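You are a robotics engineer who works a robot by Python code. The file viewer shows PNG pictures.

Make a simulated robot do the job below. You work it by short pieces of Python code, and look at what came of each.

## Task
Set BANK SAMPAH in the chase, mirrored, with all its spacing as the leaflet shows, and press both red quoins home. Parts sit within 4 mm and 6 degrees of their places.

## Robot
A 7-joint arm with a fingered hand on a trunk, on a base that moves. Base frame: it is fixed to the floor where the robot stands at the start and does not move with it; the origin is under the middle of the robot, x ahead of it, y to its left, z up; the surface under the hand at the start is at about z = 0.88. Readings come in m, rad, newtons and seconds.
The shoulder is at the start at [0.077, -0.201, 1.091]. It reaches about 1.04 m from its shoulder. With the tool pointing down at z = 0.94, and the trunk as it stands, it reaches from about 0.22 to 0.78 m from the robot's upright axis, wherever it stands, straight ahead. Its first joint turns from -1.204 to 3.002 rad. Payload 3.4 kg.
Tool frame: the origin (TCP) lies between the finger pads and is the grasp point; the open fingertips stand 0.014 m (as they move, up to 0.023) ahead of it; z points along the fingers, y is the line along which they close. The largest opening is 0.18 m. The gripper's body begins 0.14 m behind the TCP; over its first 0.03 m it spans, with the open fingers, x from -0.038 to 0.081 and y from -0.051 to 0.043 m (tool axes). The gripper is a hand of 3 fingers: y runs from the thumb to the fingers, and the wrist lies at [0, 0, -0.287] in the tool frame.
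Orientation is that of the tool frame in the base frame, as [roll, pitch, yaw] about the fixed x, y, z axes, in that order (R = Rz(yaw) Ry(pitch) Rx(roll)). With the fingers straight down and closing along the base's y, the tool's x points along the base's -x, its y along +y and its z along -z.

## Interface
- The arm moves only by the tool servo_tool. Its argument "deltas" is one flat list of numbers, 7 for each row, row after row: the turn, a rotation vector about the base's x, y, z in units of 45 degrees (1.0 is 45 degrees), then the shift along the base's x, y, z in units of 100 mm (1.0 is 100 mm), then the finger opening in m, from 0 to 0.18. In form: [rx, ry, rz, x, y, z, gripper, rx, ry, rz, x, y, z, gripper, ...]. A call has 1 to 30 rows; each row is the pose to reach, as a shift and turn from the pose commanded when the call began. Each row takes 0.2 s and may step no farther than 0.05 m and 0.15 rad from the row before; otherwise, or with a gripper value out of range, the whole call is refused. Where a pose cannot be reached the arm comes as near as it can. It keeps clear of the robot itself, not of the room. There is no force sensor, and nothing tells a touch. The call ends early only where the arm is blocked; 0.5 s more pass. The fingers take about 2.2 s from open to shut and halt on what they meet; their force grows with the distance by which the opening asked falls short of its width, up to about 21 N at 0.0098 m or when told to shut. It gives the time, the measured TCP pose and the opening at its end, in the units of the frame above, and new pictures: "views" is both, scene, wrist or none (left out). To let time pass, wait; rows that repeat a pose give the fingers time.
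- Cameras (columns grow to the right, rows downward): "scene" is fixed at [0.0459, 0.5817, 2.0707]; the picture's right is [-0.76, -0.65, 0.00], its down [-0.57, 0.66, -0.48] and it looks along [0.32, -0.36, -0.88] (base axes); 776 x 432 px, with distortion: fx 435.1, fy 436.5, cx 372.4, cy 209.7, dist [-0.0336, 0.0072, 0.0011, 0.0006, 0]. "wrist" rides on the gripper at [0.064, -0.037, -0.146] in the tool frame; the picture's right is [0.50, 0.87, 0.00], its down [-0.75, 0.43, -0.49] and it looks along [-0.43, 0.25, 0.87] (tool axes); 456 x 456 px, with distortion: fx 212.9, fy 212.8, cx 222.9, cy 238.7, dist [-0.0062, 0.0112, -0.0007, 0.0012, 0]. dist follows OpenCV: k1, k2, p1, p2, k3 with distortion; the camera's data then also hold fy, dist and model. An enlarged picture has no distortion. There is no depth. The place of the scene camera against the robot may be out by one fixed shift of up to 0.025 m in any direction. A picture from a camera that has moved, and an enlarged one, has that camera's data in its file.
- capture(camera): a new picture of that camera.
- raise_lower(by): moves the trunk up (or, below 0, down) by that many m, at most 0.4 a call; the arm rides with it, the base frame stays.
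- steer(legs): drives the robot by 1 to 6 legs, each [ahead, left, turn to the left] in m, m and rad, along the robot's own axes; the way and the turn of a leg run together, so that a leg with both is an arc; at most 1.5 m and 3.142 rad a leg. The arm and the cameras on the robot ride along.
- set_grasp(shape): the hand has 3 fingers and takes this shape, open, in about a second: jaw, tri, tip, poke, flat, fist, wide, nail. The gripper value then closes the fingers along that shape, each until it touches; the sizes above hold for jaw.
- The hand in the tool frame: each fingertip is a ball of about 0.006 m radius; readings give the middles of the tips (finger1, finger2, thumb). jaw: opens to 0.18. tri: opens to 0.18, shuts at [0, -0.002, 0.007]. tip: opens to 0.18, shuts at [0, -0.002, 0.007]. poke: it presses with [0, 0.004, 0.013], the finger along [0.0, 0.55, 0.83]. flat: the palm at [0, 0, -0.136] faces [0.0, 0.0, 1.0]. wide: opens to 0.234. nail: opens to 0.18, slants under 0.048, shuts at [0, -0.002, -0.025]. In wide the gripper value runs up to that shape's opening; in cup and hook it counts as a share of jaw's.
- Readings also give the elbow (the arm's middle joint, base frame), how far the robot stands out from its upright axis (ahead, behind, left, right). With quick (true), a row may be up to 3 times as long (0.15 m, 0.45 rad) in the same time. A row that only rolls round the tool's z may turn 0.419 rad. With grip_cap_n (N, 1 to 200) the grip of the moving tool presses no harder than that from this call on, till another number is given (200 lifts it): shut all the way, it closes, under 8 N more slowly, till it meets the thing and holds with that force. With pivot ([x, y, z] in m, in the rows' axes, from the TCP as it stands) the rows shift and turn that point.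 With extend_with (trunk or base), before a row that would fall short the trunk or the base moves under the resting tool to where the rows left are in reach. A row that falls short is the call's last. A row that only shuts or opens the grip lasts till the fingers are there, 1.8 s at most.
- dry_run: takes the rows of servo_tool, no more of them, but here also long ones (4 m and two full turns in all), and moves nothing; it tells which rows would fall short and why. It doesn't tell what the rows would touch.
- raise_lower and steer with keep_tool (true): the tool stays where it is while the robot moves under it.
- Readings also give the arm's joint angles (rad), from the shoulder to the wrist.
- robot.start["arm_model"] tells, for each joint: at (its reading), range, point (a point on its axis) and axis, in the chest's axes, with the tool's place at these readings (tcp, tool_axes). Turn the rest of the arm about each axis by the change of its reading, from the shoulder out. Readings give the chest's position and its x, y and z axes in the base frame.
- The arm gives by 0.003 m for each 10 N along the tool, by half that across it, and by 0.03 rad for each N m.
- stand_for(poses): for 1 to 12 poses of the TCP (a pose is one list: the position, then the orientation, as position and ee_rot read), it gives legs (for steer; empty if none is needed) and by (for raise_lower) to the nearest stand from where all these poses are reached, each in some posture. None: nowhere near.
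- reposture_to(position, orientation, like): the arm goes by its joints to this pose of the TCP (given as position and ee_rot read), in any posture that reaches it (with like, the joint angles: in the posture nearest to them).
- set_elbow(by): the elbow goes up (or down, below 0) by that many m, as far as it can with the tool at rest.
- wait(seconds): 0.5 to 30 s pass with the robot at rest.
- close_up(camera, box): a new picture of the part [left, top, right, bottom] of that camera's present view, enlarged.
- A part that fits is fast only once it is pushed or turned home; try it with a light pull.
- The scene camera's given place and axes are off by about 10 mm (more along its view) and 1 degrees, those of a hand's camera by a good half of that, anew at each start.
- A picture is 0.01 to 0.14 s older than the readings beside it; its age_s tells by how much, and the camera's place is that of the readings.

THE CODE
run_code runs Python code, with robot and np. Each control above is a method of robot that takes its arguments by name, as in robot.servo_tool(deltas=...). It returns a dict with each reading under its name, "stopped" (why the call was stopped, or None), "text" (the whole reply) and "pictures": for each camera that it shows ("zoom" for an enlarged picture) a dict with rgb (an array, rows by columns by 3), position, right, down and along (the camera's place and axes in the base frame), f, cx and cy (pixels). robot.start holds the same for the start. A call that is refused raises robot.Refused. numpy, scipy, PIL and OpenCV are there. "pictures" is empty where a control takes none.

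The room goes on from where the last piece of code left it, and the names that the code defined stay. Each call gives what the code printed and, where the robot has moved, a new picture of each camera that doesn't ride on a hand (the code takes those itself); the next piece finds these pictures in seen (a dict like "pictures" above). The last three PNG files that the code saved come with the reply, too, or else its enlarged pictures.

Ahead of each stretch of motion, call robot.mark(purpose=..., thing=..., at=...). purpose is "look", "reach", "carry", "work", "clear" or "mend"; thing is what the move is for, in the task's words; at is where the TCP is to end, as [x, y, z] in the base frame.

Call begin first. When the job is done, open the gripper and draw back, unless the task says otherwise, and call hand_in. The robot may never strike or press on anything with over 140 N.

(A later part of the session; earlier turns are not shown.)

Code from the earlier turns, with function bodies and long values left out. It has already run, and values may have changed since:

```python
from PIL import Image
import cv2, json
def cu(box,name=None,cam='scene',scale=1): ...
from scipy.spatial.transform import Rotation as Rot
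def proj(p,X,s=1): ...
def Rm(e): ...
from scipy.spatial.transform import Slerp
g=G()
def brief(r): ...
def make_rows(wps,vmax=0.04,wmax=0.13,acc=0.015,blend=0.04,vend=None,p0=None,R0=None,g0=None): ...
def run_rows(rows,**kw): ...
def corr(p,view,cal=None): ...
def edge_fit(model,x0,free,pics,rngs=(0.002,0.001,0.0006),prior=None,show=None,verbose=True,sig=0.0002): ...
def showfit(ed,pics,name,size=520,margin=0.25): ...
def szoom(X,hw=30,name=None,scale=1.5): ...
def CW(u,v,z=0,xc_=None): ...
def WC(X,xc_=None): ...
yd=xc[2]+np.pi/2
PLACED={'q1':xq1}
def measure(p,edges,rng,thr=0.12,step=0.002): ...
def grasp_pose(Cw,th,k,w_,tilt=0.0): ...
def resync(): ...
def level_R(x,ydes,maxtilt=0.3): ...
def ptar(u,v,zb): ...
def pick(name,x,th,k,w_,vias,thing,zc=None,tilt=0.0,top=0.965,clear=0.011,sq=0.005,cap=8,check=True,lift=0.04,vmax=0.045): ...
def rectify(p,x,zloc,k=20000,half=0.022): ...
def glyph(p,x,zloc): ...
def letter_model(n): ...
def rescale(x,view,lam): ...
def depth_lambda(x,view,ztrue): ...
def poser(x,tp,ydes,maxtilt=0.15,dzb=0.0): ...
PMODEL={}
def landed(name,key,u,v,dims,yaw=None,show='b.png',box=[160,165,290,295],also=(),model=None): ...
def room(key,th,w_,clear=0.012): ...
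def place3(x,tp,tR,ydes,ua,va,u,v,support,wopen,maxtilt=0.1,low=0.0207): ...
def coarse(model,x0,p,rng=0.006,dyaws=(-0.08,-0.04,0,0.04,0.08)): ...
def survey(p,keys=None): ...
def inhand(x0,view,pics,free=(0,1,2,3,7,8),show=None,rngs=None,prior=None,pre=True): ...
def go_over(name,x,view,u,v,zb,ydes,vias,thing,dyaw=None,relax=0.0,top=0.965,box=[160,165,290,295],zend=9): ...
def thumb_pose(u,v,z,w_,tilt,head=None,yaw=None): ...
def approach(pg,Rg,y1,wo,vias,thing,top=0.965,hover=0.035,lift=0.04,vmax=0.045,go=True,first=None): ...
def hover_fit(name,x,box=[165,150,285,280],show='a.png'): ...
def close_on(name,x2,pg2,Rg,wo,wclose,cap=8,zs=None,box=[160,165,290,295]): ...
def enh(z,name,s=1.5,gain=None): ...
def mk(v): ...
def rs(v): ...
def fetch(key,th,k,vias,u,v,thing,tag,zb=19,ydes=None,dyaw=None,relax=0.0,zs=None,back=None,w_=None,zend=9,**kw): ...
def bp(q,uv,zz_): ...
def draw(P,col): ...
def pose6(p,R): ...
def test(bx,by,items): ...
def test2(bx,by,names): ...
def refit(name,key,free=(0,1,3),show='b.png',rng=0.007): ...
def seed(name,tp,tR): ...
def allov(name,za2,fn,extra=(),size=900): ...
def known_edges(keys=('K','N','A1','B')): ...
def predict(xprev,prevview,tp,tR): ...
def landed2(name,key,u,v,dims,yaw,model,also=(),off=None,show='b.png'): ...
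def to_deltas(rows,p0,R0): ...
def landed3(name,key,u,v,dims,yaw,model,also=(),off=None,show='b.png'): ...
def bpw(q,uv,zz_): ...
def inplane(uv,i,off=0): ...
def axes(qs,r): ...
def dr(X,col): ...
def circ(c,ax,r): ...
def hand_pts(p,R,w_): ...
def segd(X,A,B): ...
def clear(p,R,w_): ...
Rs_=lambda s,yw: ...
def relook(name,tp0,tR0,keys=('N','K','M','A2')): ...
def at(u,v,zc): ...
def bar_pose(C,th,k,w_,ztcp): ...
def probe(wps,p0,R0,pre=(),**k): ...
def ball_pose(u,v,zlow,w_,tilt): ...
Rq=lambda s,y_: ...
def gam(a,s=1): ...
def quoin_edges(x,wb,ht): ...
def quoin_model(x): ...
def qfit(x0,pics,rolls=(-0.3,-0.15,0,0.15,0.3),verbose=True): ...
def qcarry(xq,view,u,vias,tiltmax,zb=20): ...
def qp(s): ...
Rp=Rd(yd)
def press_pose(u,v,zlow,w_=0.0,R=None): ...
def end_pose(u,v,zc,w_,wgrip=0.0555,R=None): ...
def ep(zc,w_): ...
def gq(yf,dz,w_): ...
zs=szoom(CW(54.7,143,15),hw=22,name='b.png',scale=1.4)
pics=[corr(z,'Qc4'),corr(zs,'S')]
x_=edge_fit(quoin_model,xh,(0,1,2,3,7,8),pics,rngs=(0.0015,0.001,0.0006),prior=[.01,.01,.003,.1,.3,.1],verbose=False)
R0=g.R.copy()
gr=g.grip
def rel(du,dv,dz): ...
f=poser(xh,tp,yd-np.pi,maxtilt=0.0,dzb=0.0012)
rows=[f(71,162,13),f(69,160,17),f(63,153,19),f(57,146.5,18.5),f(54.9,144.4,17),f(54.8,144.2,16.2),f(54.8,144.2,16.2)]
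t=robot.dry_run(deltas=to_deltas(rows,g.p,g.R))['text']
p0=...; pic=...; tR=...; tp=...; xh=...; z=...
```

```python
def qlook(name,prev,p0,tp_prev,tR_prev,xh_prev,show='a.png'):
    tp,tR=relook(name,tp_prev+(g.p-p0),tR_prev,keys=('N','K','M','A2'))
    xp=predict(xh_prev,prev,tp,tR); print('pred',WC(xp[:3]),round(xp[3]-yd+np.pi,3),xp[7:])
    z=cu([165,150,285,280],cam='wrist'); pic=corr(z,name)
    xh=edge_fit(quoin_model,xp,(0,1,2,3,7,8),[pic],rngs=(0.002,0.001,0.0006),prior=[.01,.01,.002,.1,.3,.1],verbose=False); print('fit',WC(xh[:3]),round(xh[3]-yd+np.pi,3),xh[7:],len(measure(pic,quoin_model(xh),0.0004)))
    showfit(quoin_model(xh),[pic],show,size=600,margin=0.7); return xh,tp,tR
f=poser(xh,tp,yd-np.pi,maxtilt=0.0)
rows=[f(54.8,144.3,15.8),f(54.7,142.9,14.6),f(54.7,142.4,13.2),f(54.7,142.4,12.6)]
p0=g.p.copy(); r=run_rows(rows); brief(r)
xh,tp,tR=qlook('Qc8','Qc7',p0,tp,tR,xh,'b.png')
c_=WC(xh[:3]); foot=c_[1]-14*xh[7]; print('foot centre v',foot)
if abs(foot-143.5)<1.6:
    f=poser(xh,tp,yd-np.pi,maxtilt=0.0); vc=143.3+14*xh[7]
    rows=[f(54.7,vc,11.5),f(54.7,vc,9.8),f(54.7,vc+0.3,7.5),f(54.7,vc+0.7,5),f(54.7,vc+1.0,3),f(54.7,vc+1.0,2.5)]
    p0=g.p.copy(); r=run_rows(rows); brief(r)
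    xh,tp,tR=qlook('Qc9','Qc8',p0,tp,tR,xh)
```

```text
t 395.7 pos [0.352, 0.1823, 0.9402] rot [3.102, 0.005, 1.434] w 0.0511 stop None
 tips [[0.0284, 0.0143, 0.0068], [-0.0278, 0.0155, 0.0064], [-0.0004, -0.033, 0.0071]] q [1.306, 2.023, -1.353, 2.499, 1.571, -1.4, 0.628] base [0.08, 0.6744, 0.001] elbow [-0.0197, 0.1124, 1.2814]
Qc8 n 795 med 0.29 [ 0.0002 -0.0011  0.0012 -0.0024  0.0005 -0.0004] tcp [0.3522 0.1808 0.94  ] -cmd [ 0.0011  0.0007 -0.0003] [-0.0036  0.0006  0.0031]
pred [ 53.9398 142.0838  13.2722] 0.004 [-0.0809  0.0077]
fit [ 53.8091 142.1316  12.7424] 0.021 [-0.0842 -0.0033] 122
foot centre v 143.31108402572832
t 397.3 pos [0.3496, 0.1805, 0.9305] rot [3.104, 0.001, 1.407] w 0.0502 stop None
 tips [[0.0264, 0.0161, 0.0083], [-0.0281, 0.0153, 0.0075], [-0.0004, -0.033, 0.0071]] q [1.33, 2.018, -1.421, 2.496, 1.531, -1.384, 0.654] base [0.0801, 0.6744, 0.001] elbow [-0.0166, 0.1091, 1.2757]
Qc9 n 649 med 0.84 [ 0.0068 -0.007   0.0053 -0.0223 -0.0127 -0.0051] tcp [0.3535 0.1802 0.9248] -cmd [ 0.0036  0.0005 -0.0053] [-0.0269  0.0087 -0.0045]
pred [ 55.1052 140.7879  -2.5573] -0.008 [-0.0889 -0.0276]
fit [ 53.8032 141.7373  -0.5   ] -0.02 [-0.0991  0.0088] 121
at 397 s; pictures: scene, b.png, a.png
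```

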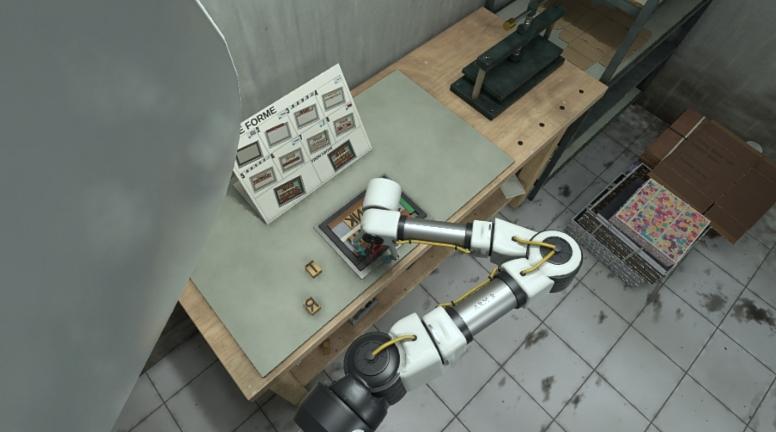

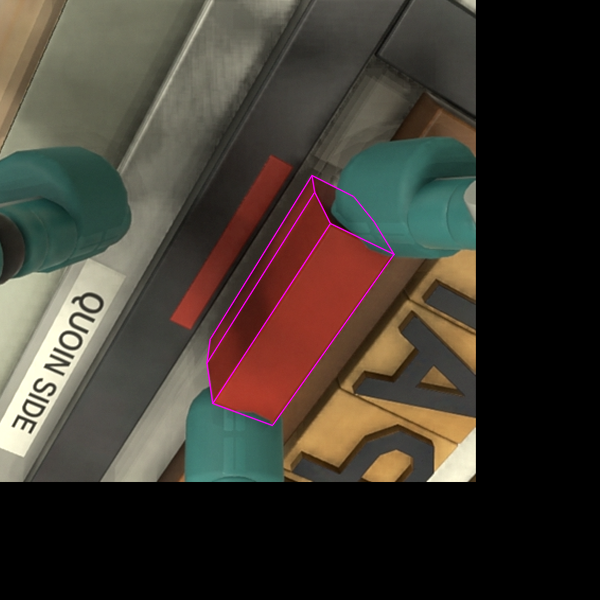

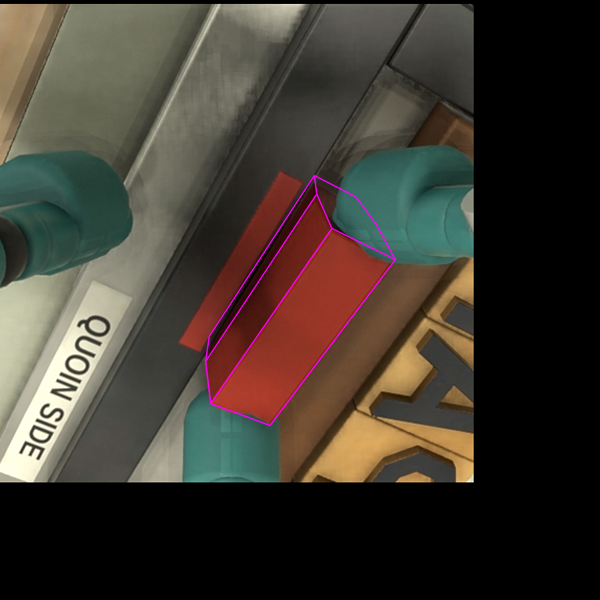

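```python
tp,tR=relook('Qc9',np.array(g.last['position'])+[0.0005,-0.001,-0.0003],Rm(g.last['ee_rot']),keys=('N','K','M','A2'))
z=cu([165,150,285,280],cam='wrist'); pic=corr(z,'Qc9')
xh=edge_fit(quoin_model,np.r_[CW(54.7,143.2,2.5),yd-np.pi,xh[4:7],-0.08,0],(0,1,2,3,7,8),[pic],rngs=(0.002,0.001,0.0006),prior=[.01,.01,.002,.1,.3,.1],verbose=False); c_=WC(xh[:3]); print('fit',c_,round(xh[3]-yd+np.pi,3),xh[7:],len(measure(pic,quoin_model(xh),0.0004)))
if abs(c_[0]-54.7)<2 and abs(c_[1]-143.4)<1.8 and c_[2]<5 and abs(xh[7])<0.2:
    p0=g.p.copy(); R0=g.R.copy(); w0=g.grip
    def opn(w_,dz=0): return (p0-R0@np.array([0,(w_-w0)/4,0])*np.array([1,1,0])+[0,0,dz],R0,w_)
    rows=[opn(0.056),opn(0.062),opn(0.068),opn(0.070),opn(0.070,0.003),opn(0.070,0.010),opn(0.070,0.018),opn(0.070,0.023),opn(0.070,0.024)]
    robot.mark(purpose='clear',thing='second red quoin',at=list(map(float,rows[-1][0])))
    tp_prev,tR_prev=tp.copy(),tR.copy()
    r=run_rows(rows,grip_cap_n=8); brief(r)
    tp,tR=relook('Qd1',tp_prev+(g.p-p0),tR_prev,keys=('N','K','M','A2'))
    z=cu([165,150,285,280],cam='wrist'); pic=corr(z,'Qd1')
    xq=qfit(np.r_[CW(54.7,143.5,0),xh[3],xh[4:7],0,0],[pic],rolls=(-0.1,0,0.1)); print('fit',WC(xq[:3]),xq[3]-yd+np.pi,xq[7:])
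    showfit(quoin_model(xq),[pic],'a.png',size=600,margin=0.7); Image.fromarray(z['rgb']).save('b.png')
```

```text
Qc9 n 781 med 0.28 [ 0.0019 -0.0014  0.0008 -0.0005  0.0013 -0.0003] tcp [0.3508 0.1798 0.9296] -cmd [ 0.0008  0.0001 -0.0004] [-0.0016  0.0028 -0.0008]
fit [ 54.2127 144.2893   4.2836] -0.017 [-0.0953  0.0325] 120
t 399.7 pos [0.3456, 0.1818, 0.9537] rot [3.103, 0.002, 1.409] w 0.0705 stop None
 tips [[0.0363, 0.0207, 0.0074], [-0.036, 0.0208, 0.0079], [0.0003, -0.0424, 0.0074]] q [1.346, 2.039, -1.344, 2.506, 1.602, -1.44, 0.642] base [0.08, 0.6744, 0.001] elbow [-0.0243, 0.1164, 1.2793]
Qd1 n 866 med 0.36 [ 0.0022 -0.0004  0.      0.0019 -0.002  -0.0011] tcp [0.3463 0.1807 0.9545] -cmd [0.0011 0.0003 0.0005] [-0.0003  0.0052 -0.0008]
-0.1 151 [ 0.3648  0.1775  0.8982 -1.7203  0.05    0.016   0.0279 -0.0464 -0.0126]
0 146 [ 0.3663  0.1761  0.8957 -1.7277  0.05    0.016   0.0279 -0.0027  0.0152]
0.1 145 [ 0.3663  0.1761  0.8957 -1.7277  0.05    0.016   0.0279 -0.0006  0.0151]
fit [ 54.5232 144.8365   1.8093] -0.014836305221817447 [-0.0464 -0.0126]
at 400 s; pictures: scene, a.png, b.png
```

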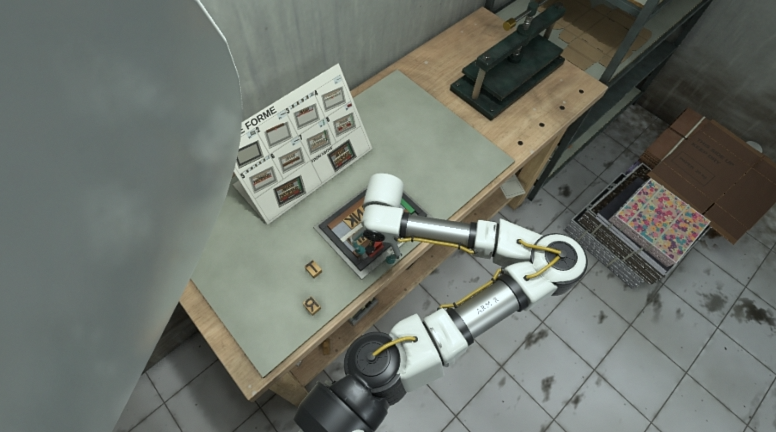

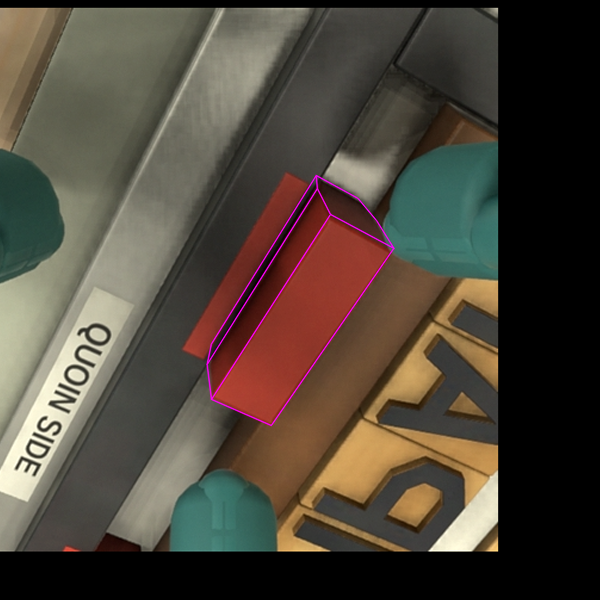

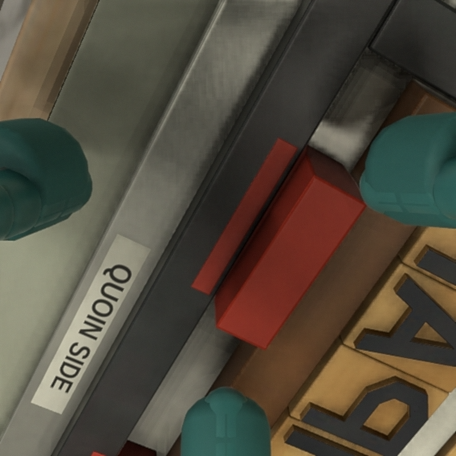

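```python
xq=edge_fit(quoin_model,np.r_[CW(55.3,143.6,0),xq[3:7],0,0],(0,1,3),[pic],rngs=(0.0015,0.001,0.0006),prior=[.01,.01,.1],verbose=False); uq,vq=WC(xq[:3])[:2]; print(uq,vq,xq[3]-yd+np.pi)
g.off=np.array([0.0006,0.0004,-0.0004])
pa=press_pose(uq,vq,36); pb=press_pose(uq,vq,28)
S_=Slerp([0,1],Rot.from_matrix(np.array([g.R,Rp])))
rows=[(g.p+(pa[0]-g.p)*s,S_(s).as_matrix(),0.0) for s in (0.1,0.35,0.65,0.9,1.0)]
rows+=[press_pose(uq,vq,z_) for z_ in (34,31,28,25.5,23,21,19,16.5,16.5,16.5)]
t=robot.dry_run(deltas=to_deltas(rows,g.p,g.R))['text']; print(t)
if 'every row' in t:
    robot.mark(purpose='work',thing='second red quoin',at=list(map(float,pb[0])))
    r=run_rows(rows,grip_cap_n=20); brief(r); print('short of aim',np.array(r['position'])-g.p)
    tp,tR=relook('Qd2',np.array(g.last['position'])+[0.0007,-0.0008,-0.0005],Rm(g.last['ee_rot']),keys=('N','K','M','A2'))
    z=cu([185,150,265,230],cam='wrist'); pic=corr(z,'Qd2'); showfit(quoin_model(xq),[pic],'a.png',size=700,margin=0.3)
    zs=szoom(CW(55,143,15),hw=24); showfit(quoin_model(xq),[corr(zs,'S')],'b.png',size=700,margin=0.3)
```

```text
55.386469124689015 143.41625786588676 -0.025060521661537827
every row is in reach
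fingertips at the last pose, as now bent (base frame): [[0.392, 0.21, 0.926], [0.383, 0.138, 0.926], [0.325, 0.182, 0.926]]
!! stopped None 0.008143886093227316 time_s: 403.3
position: [0.3671, 0.1761, 0.9412]
ee_rot: [3.133, 0.005, 1.433]
grip_width: 0.003
shape: tip
fingertips: [[0.0025, 0.0033, 0.0058], [-0.0049, 0.0028, 0.0062], [-0.0005, -0.003, 0.0046]]
joint angles: [1.302, 1.948, -1.346, 2.428, 1.583, -1.44, 0.63]
elbow: [0.0107, 0.1043, 1.2723]
joints allow a turn about the tool's z of: [2.269, -3.491]
trunk travel left (down, up): [-0.337, 0.205]
robot x, y, heading: [0.08, 0.6744, 0.001]
stands out: [0.335, 0.283, 0.26, 0.649]
chest position: [0.0942, 0.6684, 1.2336]
chest axes: [[0.9991, -0.0002, -0.0423], [0.0004, 1.0, 0.0041], [0.0423, -0.0041, 0.9991]]
t 403.3 pos [0.3671, 0.1761, 0.9412] rot [3.133, 0.005, 1.433] w 0.003 stop None
 tips [[0.0025, 0.0033, 0.0058], [-0.0049, 0.0028, 0.0062], [-0.0005, -0.003, 0.0046]] q [1.302, 1.948, -1.346, 2.428, 1.583, -1.44, 0.63] base [0.08, 0.6744, 0.001] elbow [0.0107, 0.1043, 1.2723]
short of aim [0.0001 0.0002 0.0081]
Qd2 n 635 med 0.29 [ 0.0013 -0.0013  0.0012 -0.0005 -0.0002 -0.0017] tcp [0.3687 0.1755 0.9402] -cmd [ 0.0017 -0.0004  0.0072] [-0.0087 -0.009  -0.0032]
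at 403 s; pictures: scene, a.png, b.png
```

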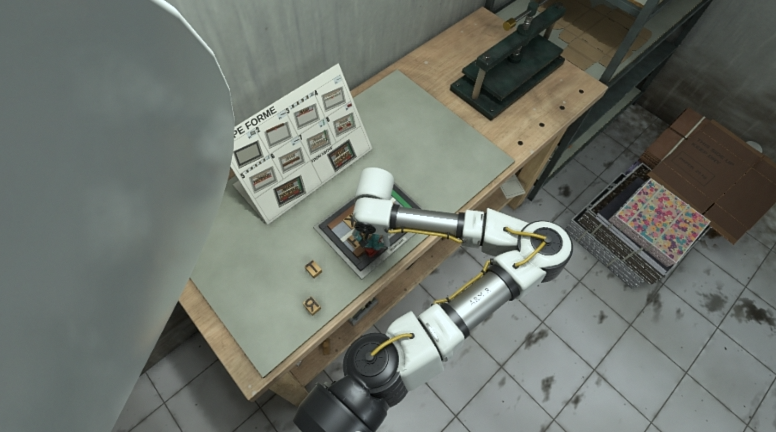

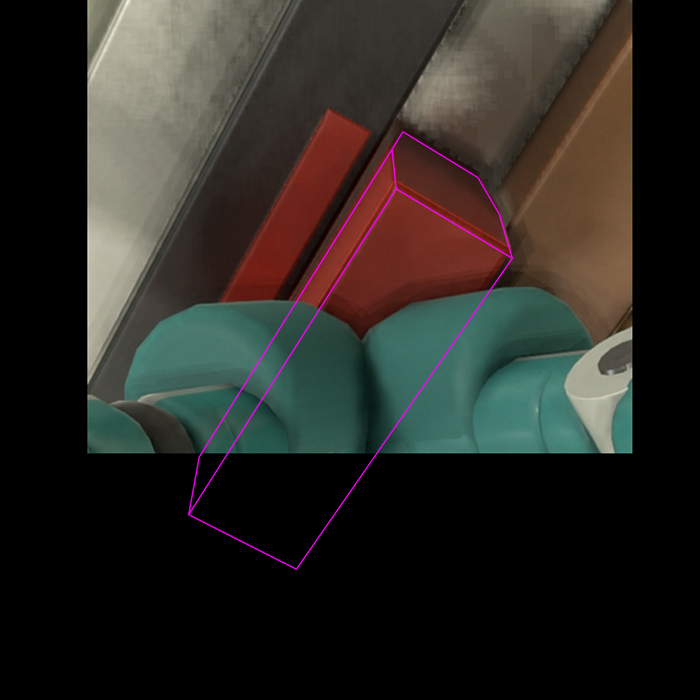

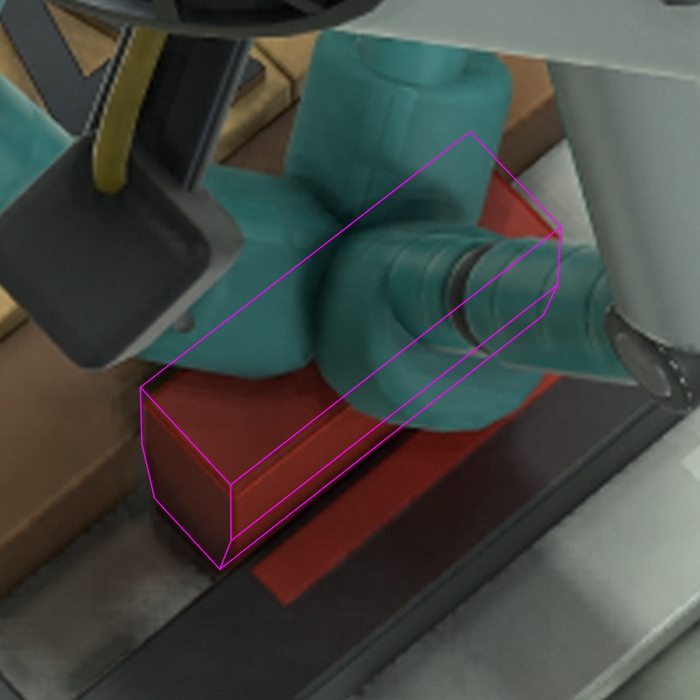

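```python
u2,v2=54.8,143.7
rows=[press_pose(uq,vq,z_) for z_ in (21,27,32)]
p1=rows[-1][0]; pe=end_pose(u2,v2,39,0.070)
rows+=[(p1+(pe[0]-p1)*s,Rp,0.070*min(1,s*1.15)) for s in (0.15,0.4,0.65,0.9,1.0)]
rows+=[end_pose(u2,v2,37,0.070),end_pose(u2,v2,31,0.070),end_pose(u2,v2,25,0.069),end_pose(u2,v2,22,0.065)]
pg2=end_pose(u2,v2,21.5,0.0535)[0]
rows+=[(end_pose(u2,v2,21.5,0.058)[0],Rp,0.059),(pg2,Rp,0.0505),(pg2,Rp,0.0505),(pg2,Rp,0.0505)]
t=robot.dry_run(deltas=to_deltas(rows,g.p,g.R))['text']; print(t)
if 'every row' in t:
    robot.mark(purpose='reach',thing='second red quoin',at=list(map(float,pg2)))
    r=run_rows(rows,grip_cap_n=4); brief(r); z0_=r['position'][2]; print(np.array(r['position'])-g.p)
    zs0=szoom(CW(55,143,15),hw=24)
    tp,tR=relook('Qd3',g.p+g.off,Rm(g.last['ee_rot']),keys=('N','K','M','A2')); z=cu([165,150,285,280],cam='wrist')
    xq1=edge_fit(quoin_model,np.r_[CW(54.7,143.5,-1),yd-np.pi,xq[4:7],0,0],(0,1,2,3),[corr(z,'Qd3'),corr(zs0,'S')],rngs=(0.0015,0.001,0.0006),prior=[.01,.01,.003,.1],verbose=False); print('before',WC(xq1[:3]),xq1[3]-yd+np.pi)
    robot.mark(purpose='work',thing='second red quoin',at=list(map(float,pg2+[0,0,0.004])))
    r=run_rows([(pg2+[0,0,d],Rp,0.0505) for d in (0.001,0.0025,0.004,0.004)]); brief(r); print('rise',r['position'][2]-z0_,np.array(r['position'])-g.p)
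    tp,tR=relook('Qd4',g.p+g.off,Rm(g.last['ee_rot']),keys=('N','K','M','A2'))
    z=cu([165,150,285,280],cam='wrist'); pic=corr(z,'Qd4'); zs=szoom(CW(55,143,15),hw=24); pics=[pic,corr(zs,'S')]
    x_=edge_fit(quoin_model,xq1,(0,1,2,3),pics,rngs=(0.003,0.0015,0.001,0.0006),prior=[.01,.01,.005,.1],verbose=False); print('after',WC(x_[:3]),x_[3]-yd+np.pi)
    showfit(quoin_model(xq1),[pics[0]],'a.png',size=700,margin=0.3); Image.fromarray(np.hstack([zs0['rgb'],zs['rgb']])).save('b.png')
```

```text
every row is in reach
fingertips at the last pose, as now bent (base frame): [[0.352, 0.182, 0.926], [0.35, 0.175, 0.926], [0.346, 0.18, 0.927]]
t 407.2 pos [0.3485, 0.1795, 0.9322] rot [3.141, 0.001, 1.433] w 0.0522 stop None
 tips [[0.0295, 0.016, 0.0084], [-0.0304, 0.0164, 0.0069], [-0.0002, -0.0313, 0.0072]] q [1.304, 1.993, -1.377, 2.473, 1.573, -1.419, 0.63] base [0.0801, 0.6744, 0.001] elbow [-0.0052, 0.1082, 1.2771]
[-0.0006  0.0006  0.0001]
Qd3 n 795 med 0.30 [ 0.001  -0.0015 -0.0001 -0.0002 -0.0003  0.0016] tcp [0.3506 0.18   0.9321] -cmd [0.0015 0.0011 0.    ] [-0.002  -0.002  -0.0023]
before [ 55.2945 143.3188  -1.7547] -0.02146164445136778
t 408.6 pos [0.3495, 0.1802, 0.9352] rot [-3.139, 0.0, 1.432] w 0.0513 stop None
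 tips [[0.0302, 0.0166, 0.0076], [-0.0283, 0.0163, 0.008], [-0.0004, -0.0317, 0.0066]] q [1.306, 1.993, -1.37, 2.471, 1.58, -1.424, 0.627] base [0.08, 0.6744, 0.001] elbow [-0.0088, 0.1086, 1.279]
rise 0.0030000000000000027 [ 0.0004  0.0013 -0.0009]
Qd4 n 813 med 0.55 [ 0.0025  0.006  -0.0021  0.0218 -0.0045  0.    ] tcp [0.351  0.1789 0.9376] -cmd [0.0019 0.     0.0015] [ 0.0192  0.013  -0.0028]
after [ 57.6289 141.2045 -10.2554] -0.037304953377991446
at 409 s; pictures: scene, a.png, b.png
```

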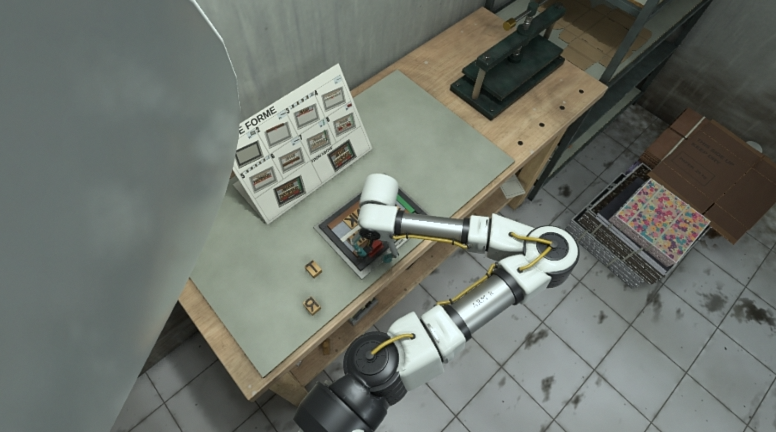

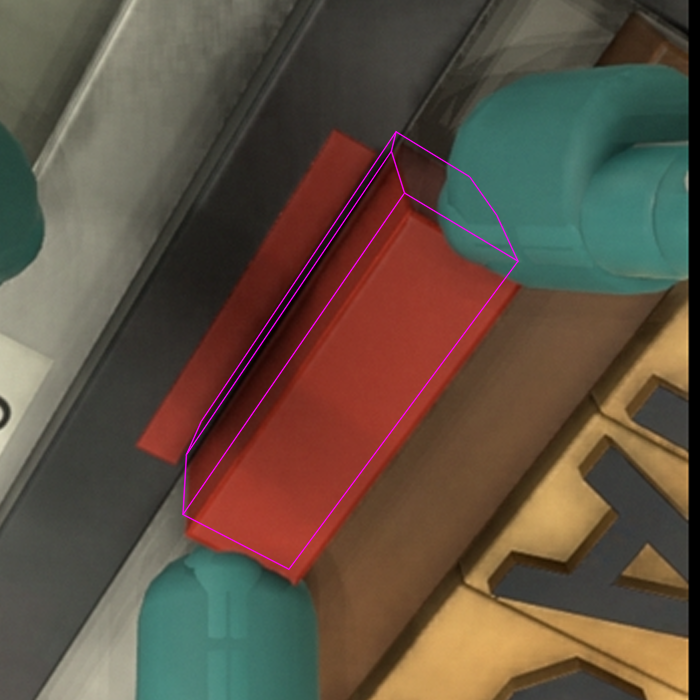

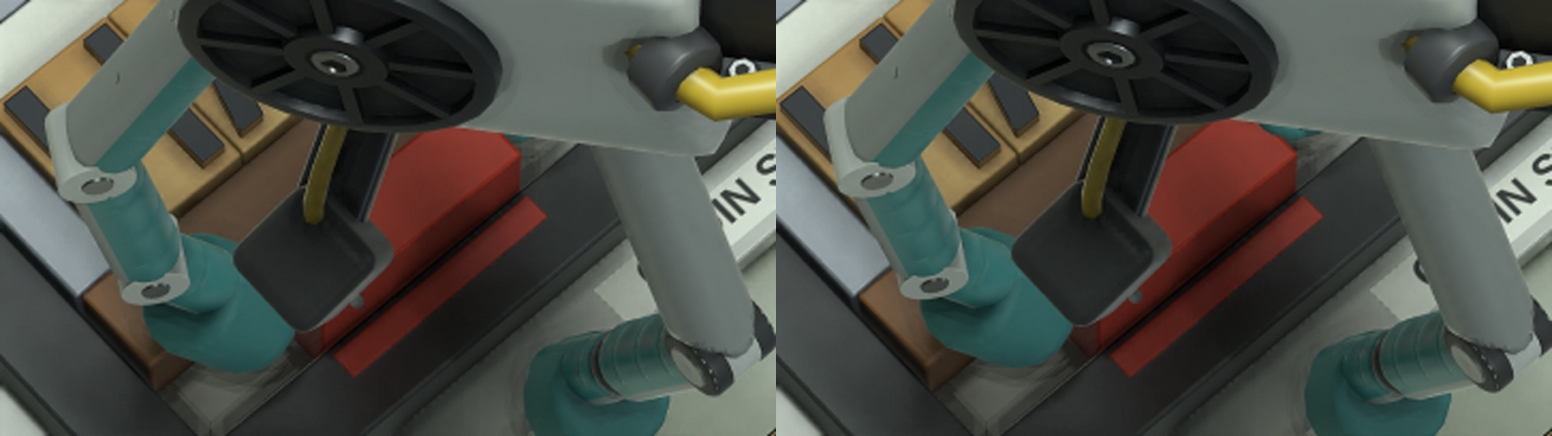

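```python
a=zs0['rgb'].astype(float); b=zs['rgb'].astype(float)
d=np.clip(np.abs(a-b).mean(2)*5,0,255).astype(np.uint8)
Image.fromarray(np.hstack([zs['rgb'],np.dstack([d]*3)])).save('b.png')
for p_ in (zs0,zs):
    x_=edge_fit(quoin_model,xq1,(2,),[corr(p_,'S')],rngs=(0.003,0.0015,0.0008),prior=[.01],verbose=False); print(WC(x_[:3]))
tp,tR=relook('Qd4',np.array([0.3510,0.1802,0.9345]),Rm(g.last['ee_rot']),keys=('N','K','M','A2'))
z=cu([165,150,285,280],cam='wrist'); showfit(quoin_model(xq1),[corr(z,'Qd4')],'a.png',size=700,margin=0.3)
```

```text
[ 55.2945 143.3188  -5.5586]
[ 55.2945 143.3188  -4.9424]
Qd4 n 806 med 0.29 [ 0.0015 -0.0006  0.0004 -0.0012 -0.001   0.001 ] tcp [0.3501 0.1797 0.9338] -cmd [ 0.001   0.0008 -0.0022] [-0.0007  0.0009 -0.0018]
at 409 s; pictures: b.png, a.png
```

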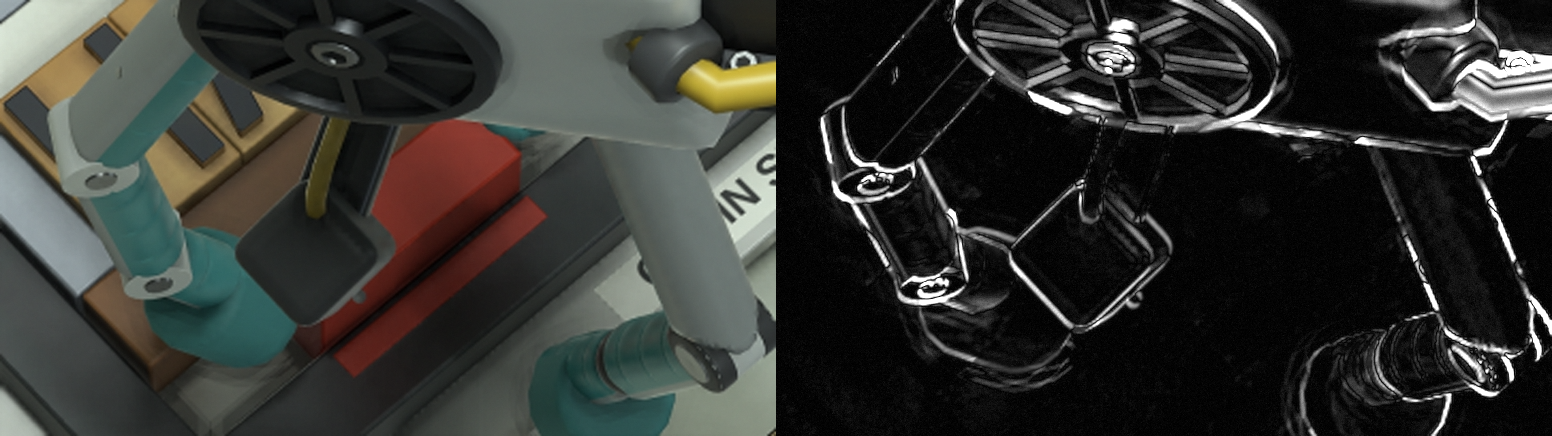

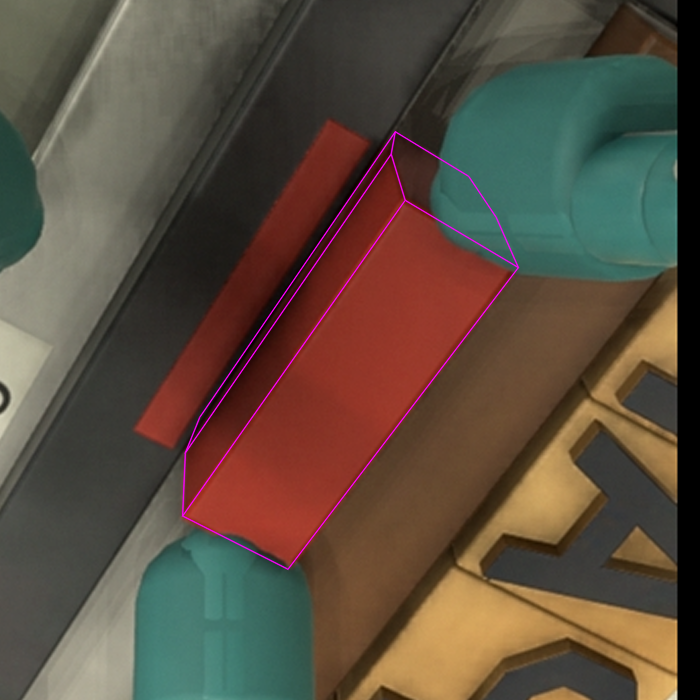

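```python
PLACED['Q1']=np.r_[CW(55.0,143.4,-1),yd-np.pi,xq1[4:7]]; PMODEL['Q1']=PMODEL['Q2']
pre=[(g.p-[0,0,0.001],Rp,0.062),(g.p.copy(),Rp,0.070)]
pend=np.array([0.33,-0.07,1.04])
wps=[(np.r_[g.p[:2],0.985],None,0.070,0.025),(np.array([0.343,0.10,1.02]),Rp,0.085),(pend,Rp,0.11)]
rows=pre+make_rows(wps,vmax=0.042,p0=pre[-1][0],R0=Rp,g0=0.070)
t=robot.dry_run(deltas=to_deltas(rows,g.p,g.R))['text']; print(t,len(rows))
if 'every row' in t:
    robot.mark(purpose='clear',thing='chase',at=list(map(float,pend)))
    r=run_rows(rows,grip_cap_n=8); brief(r)
    zs=cu([310,168,432,284],'b.png',scale=1.8)
    zs=cu([325,175,425,265]); survey(corr(zs,'S'))
    zs=cu([215,55,385,235],'a.png',scale=2.2)
```

```text
every row is in reach
fingertips at the last pose, as now bent (base frame): [[0.351, -0.042, 1.032], [0.342, -0.1, 1.032], [0.298, -0.065, 1.033]] 13
t 411.7 pos [0.3304, -0.068, 1.0389] rot [-3.138, -0.004, 1.433] w 0.1087 stop None
 tips [[0.0513, 0.0299, 0.0072], [-0.0529, 0.0311, 0.007], [0.0001, -0.0607, 0.0071]] q [1.368, 1.948, -1.162, 1.724, 1.684, -1.735, -0.059] base [0.08, 0.6745, 0.001] elbow [0.005, 0.1033, 1.2708]
q1 [22.8 40.9] 0.002 | bar1 [106.3  10.4] 0.001 | q2 [188.   40.7] -0.002 | N [90.  40.5] 0.001 | K [60.1 40.5] -0.002 | A1 [119.3  40.6] -0.013 | B [150.5  40.5] 0.017 | reg [105.3  67.8] 0.001 | t1 [ 6.3 94. ] 0.002 | P [87.4 94.5] 0.002 | H [27.1 94.5] 0.003 | A3 [56.4 94.6] 0.001 | M [120.4  94.5] 0.002 | A2 [152.7  94.5] 0.004 | S [182.7  94.6] 0.002 | t2 [204.5  94. ] -0.003 | bar2 [106.4 124.3] -0.000 | green [220.2  69. ] -0.015 | Q2 [174.8 144.4] -0.002 | Q1 [ 54.8 144.1] -0.012 |
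at 412 s; pictures: scene, b.png, a.png
```

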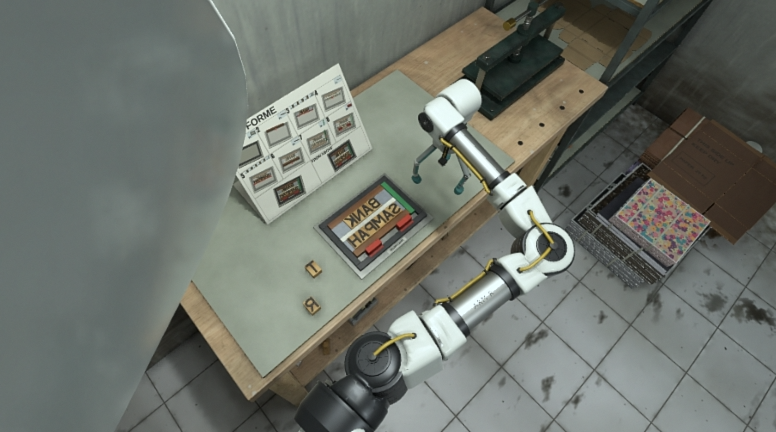

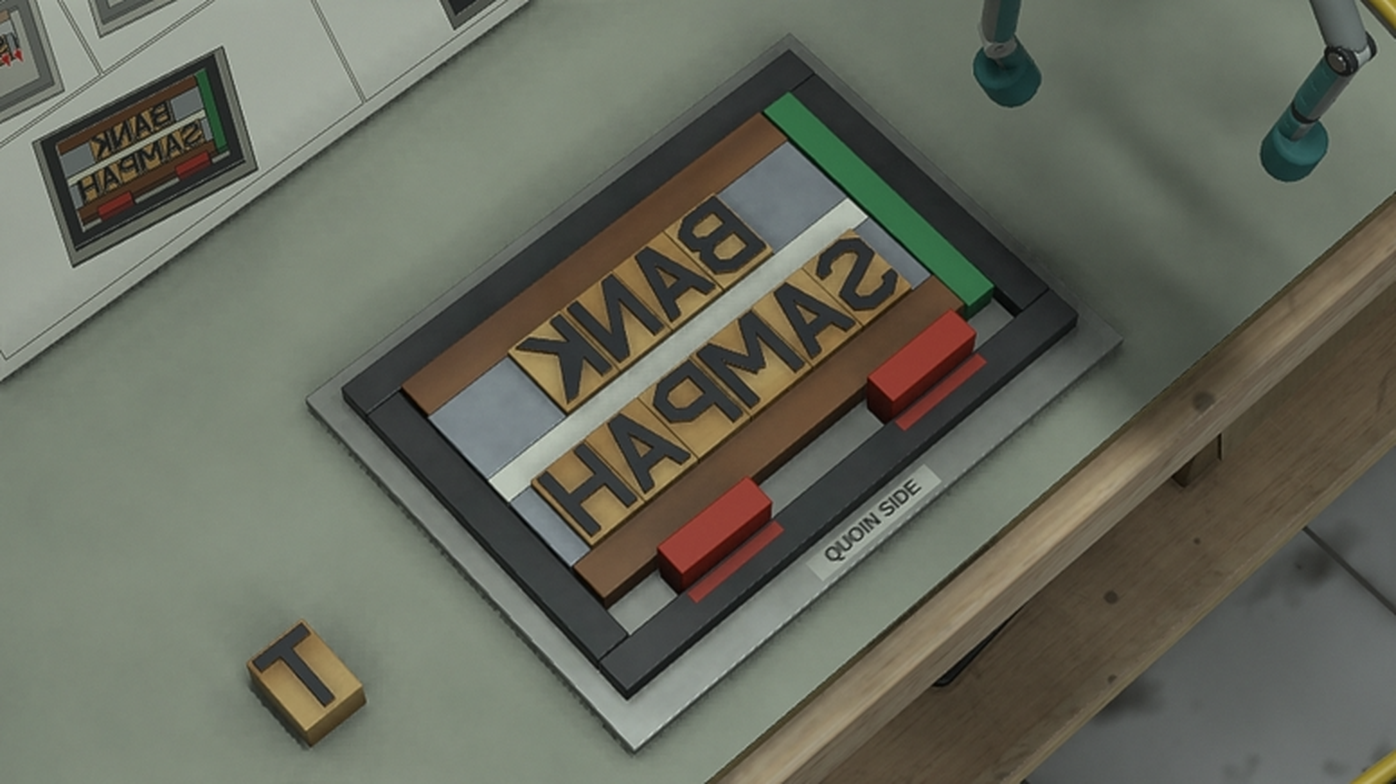

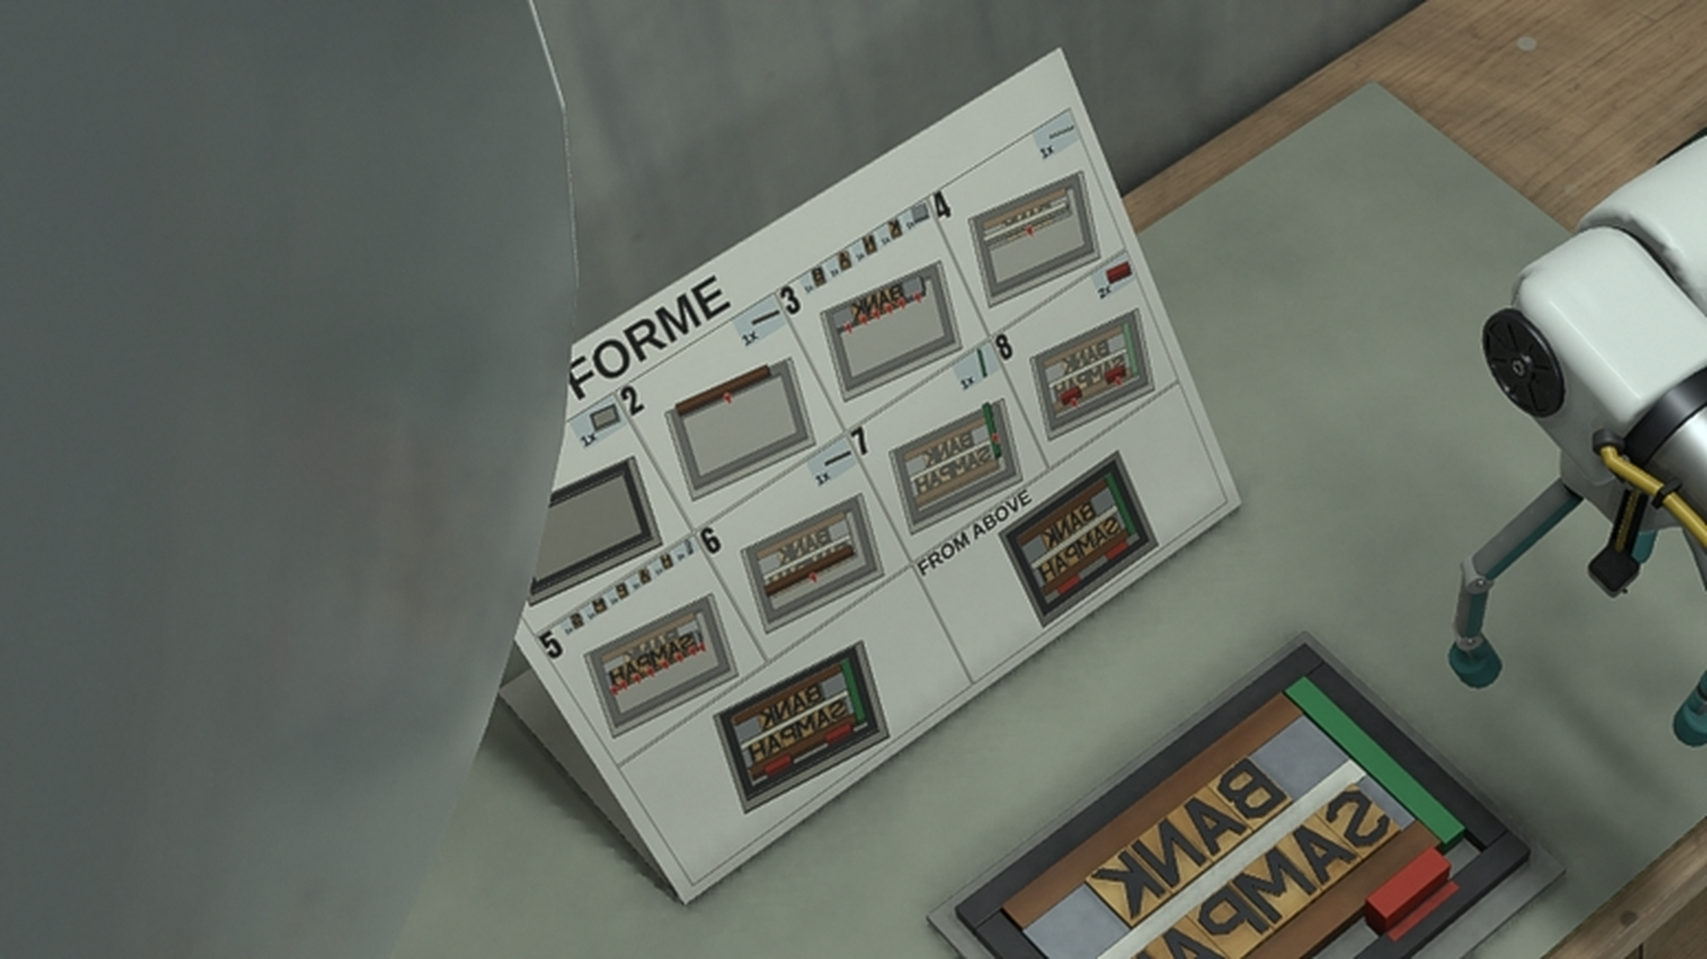

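```python
zl=cu([322,136,362,176],'a.png',scale=2)
zl2=cu([270,170,310,210],'b.png',scale=2)
print(zl['rgb'].shape)
```

```text
(436, 776, 3)
at 412 s; pictures: a.png, b.png
```

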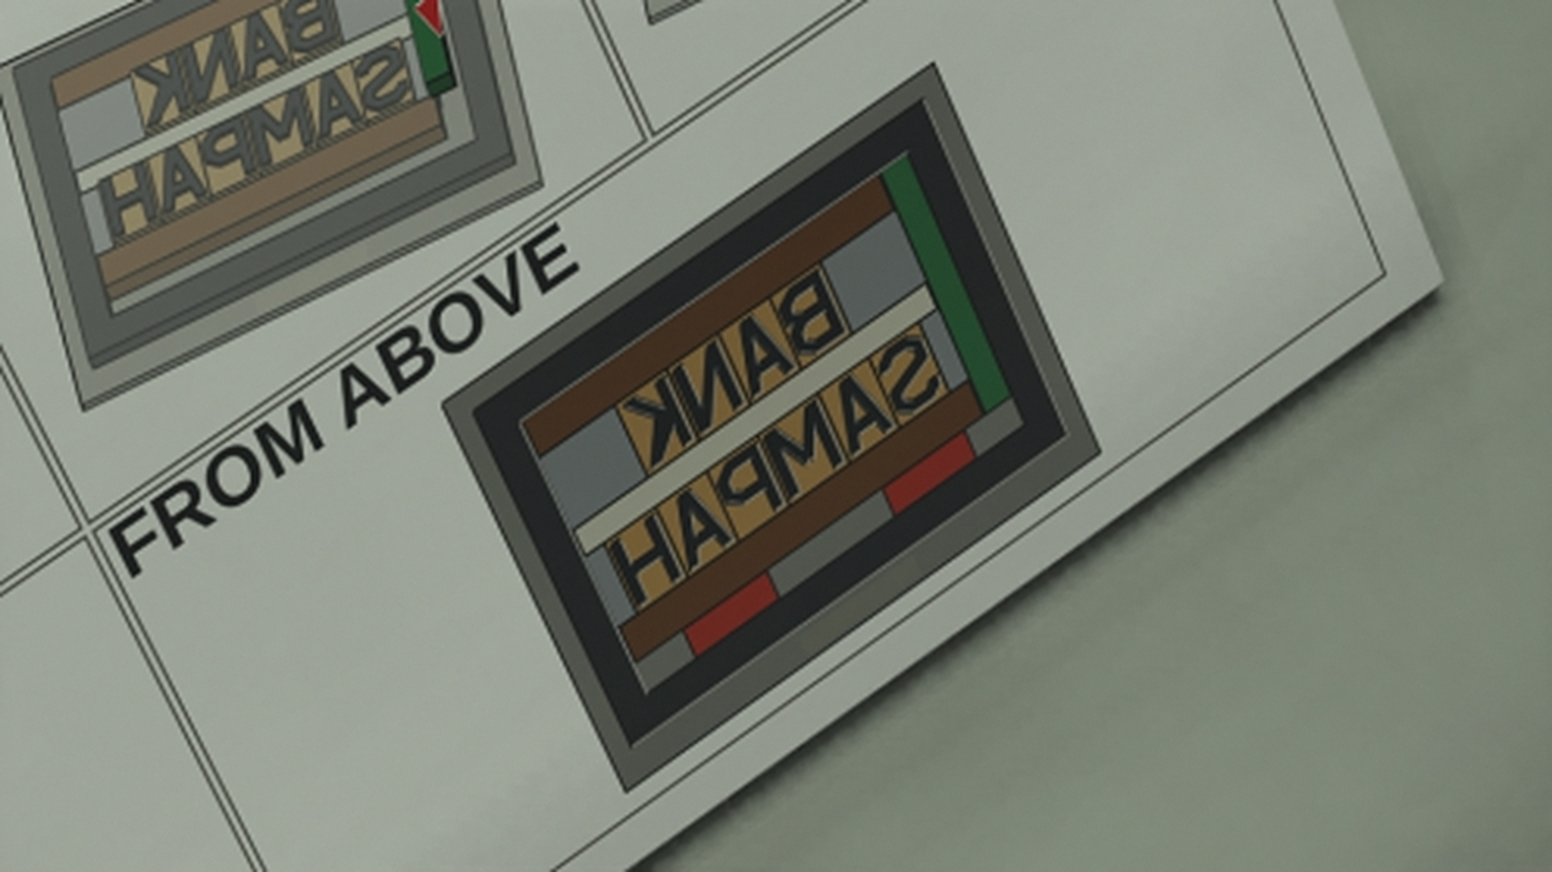

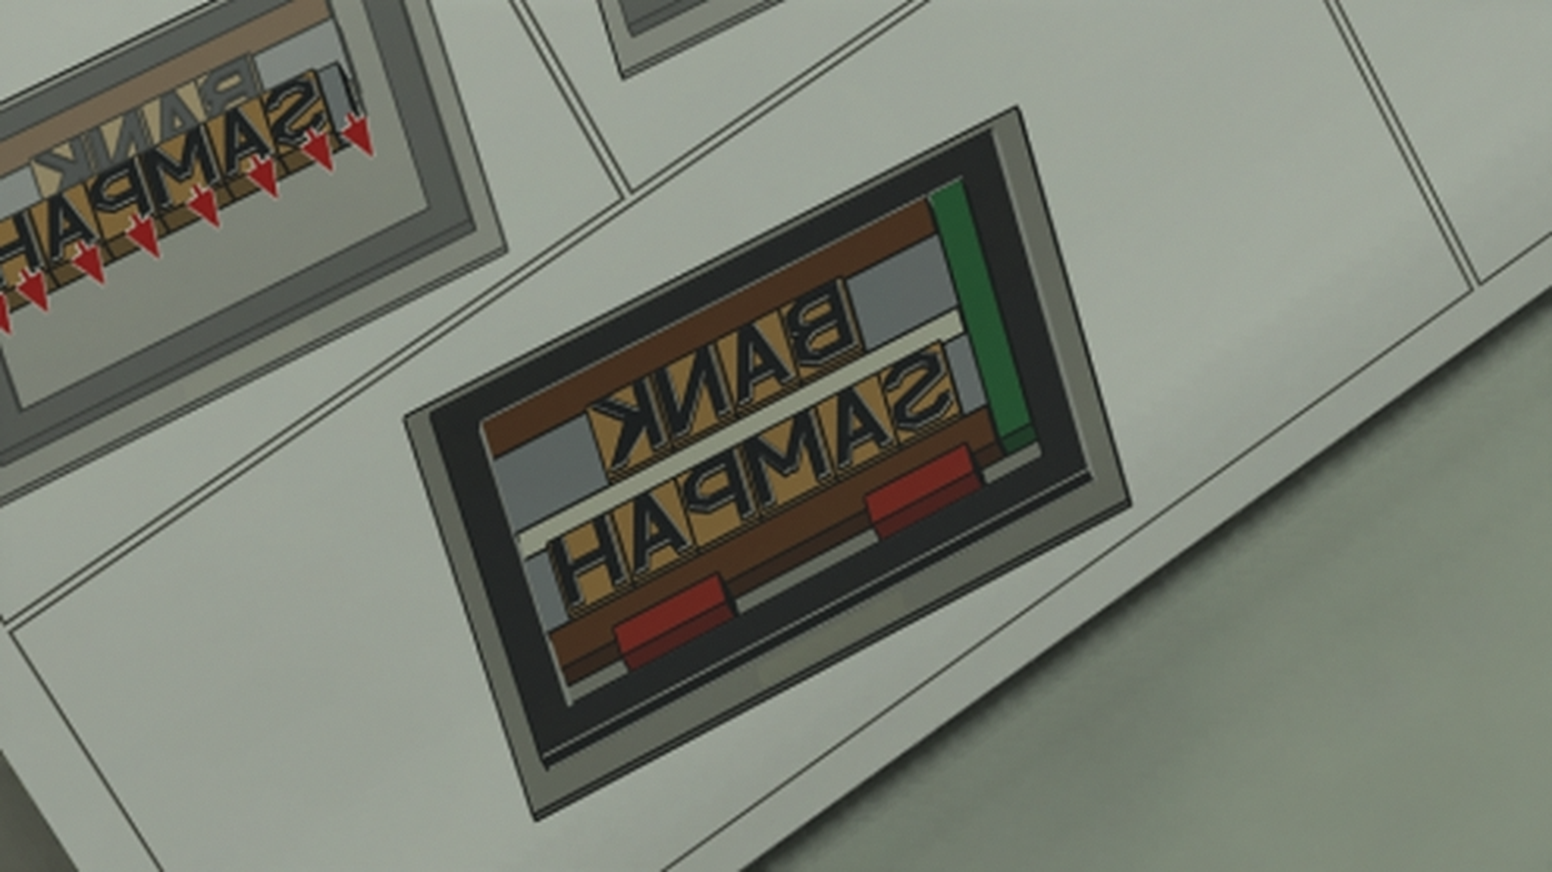

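```python
src=np.float32([[473,410],[924,99],[1064,434],[631,745]])/2
s=5; W_=17.6
dst=np.float32([[0,0],[229.6+2*W_,0],[229.6+2*W_,152.6+2*W_],[0,152.6+2*W_]])*s
H_=cv2.getPerspectiveTransform(src,dst); sz=(int(dst[2,0]),int(dst[2,1]))
im=cv2.warpPerspective(zl['rgb'],H_,sz,flags=cv2.INTER_CUBIC); im=np.clip(im.astype(float)*1.5,0,255).astype(np.uint8).copy()
for k_,x in PLACED.items():
    c,sn=np.cos(x[3]),np.sin(x[3]); P=[np.r_[x[0]+i*x[4]/2*c-j*x[5]/2*sn,x[1]+i*x[4]/2*sn+j*x[5]/2*c,x[2]] for i,j in ((-1,-1),(1,-1),(1,1),(-1,1))]
    pts=np.array([(WC(p)[:2]+W_)*s for p in P]); cv2.polylines(im,[np.int32(np.round(pts))],True,(0,255,255),1,cv2.LINE_AA)
Image.fromarray(im).save('a.png')
zs=cu([325,175,425,265]); pc=corr(zs,'S')
G=np.float32([proj(pc,CW(u,v,20))[0] for u,v in ((-W_,-W_),(229.6+W_,-W_),(229.6+W_,152.6+W_),(-W_,152.6+W_))])
Image.fromarray(cv2.warpPerspective(zs['rgb'],cv2.getPerspectiveTransform(G,dst),sz,flags=cv2.INTER_CUBIC)).save('b.png')
```

```text
at 412 s; pictures: a.png, b.png
```

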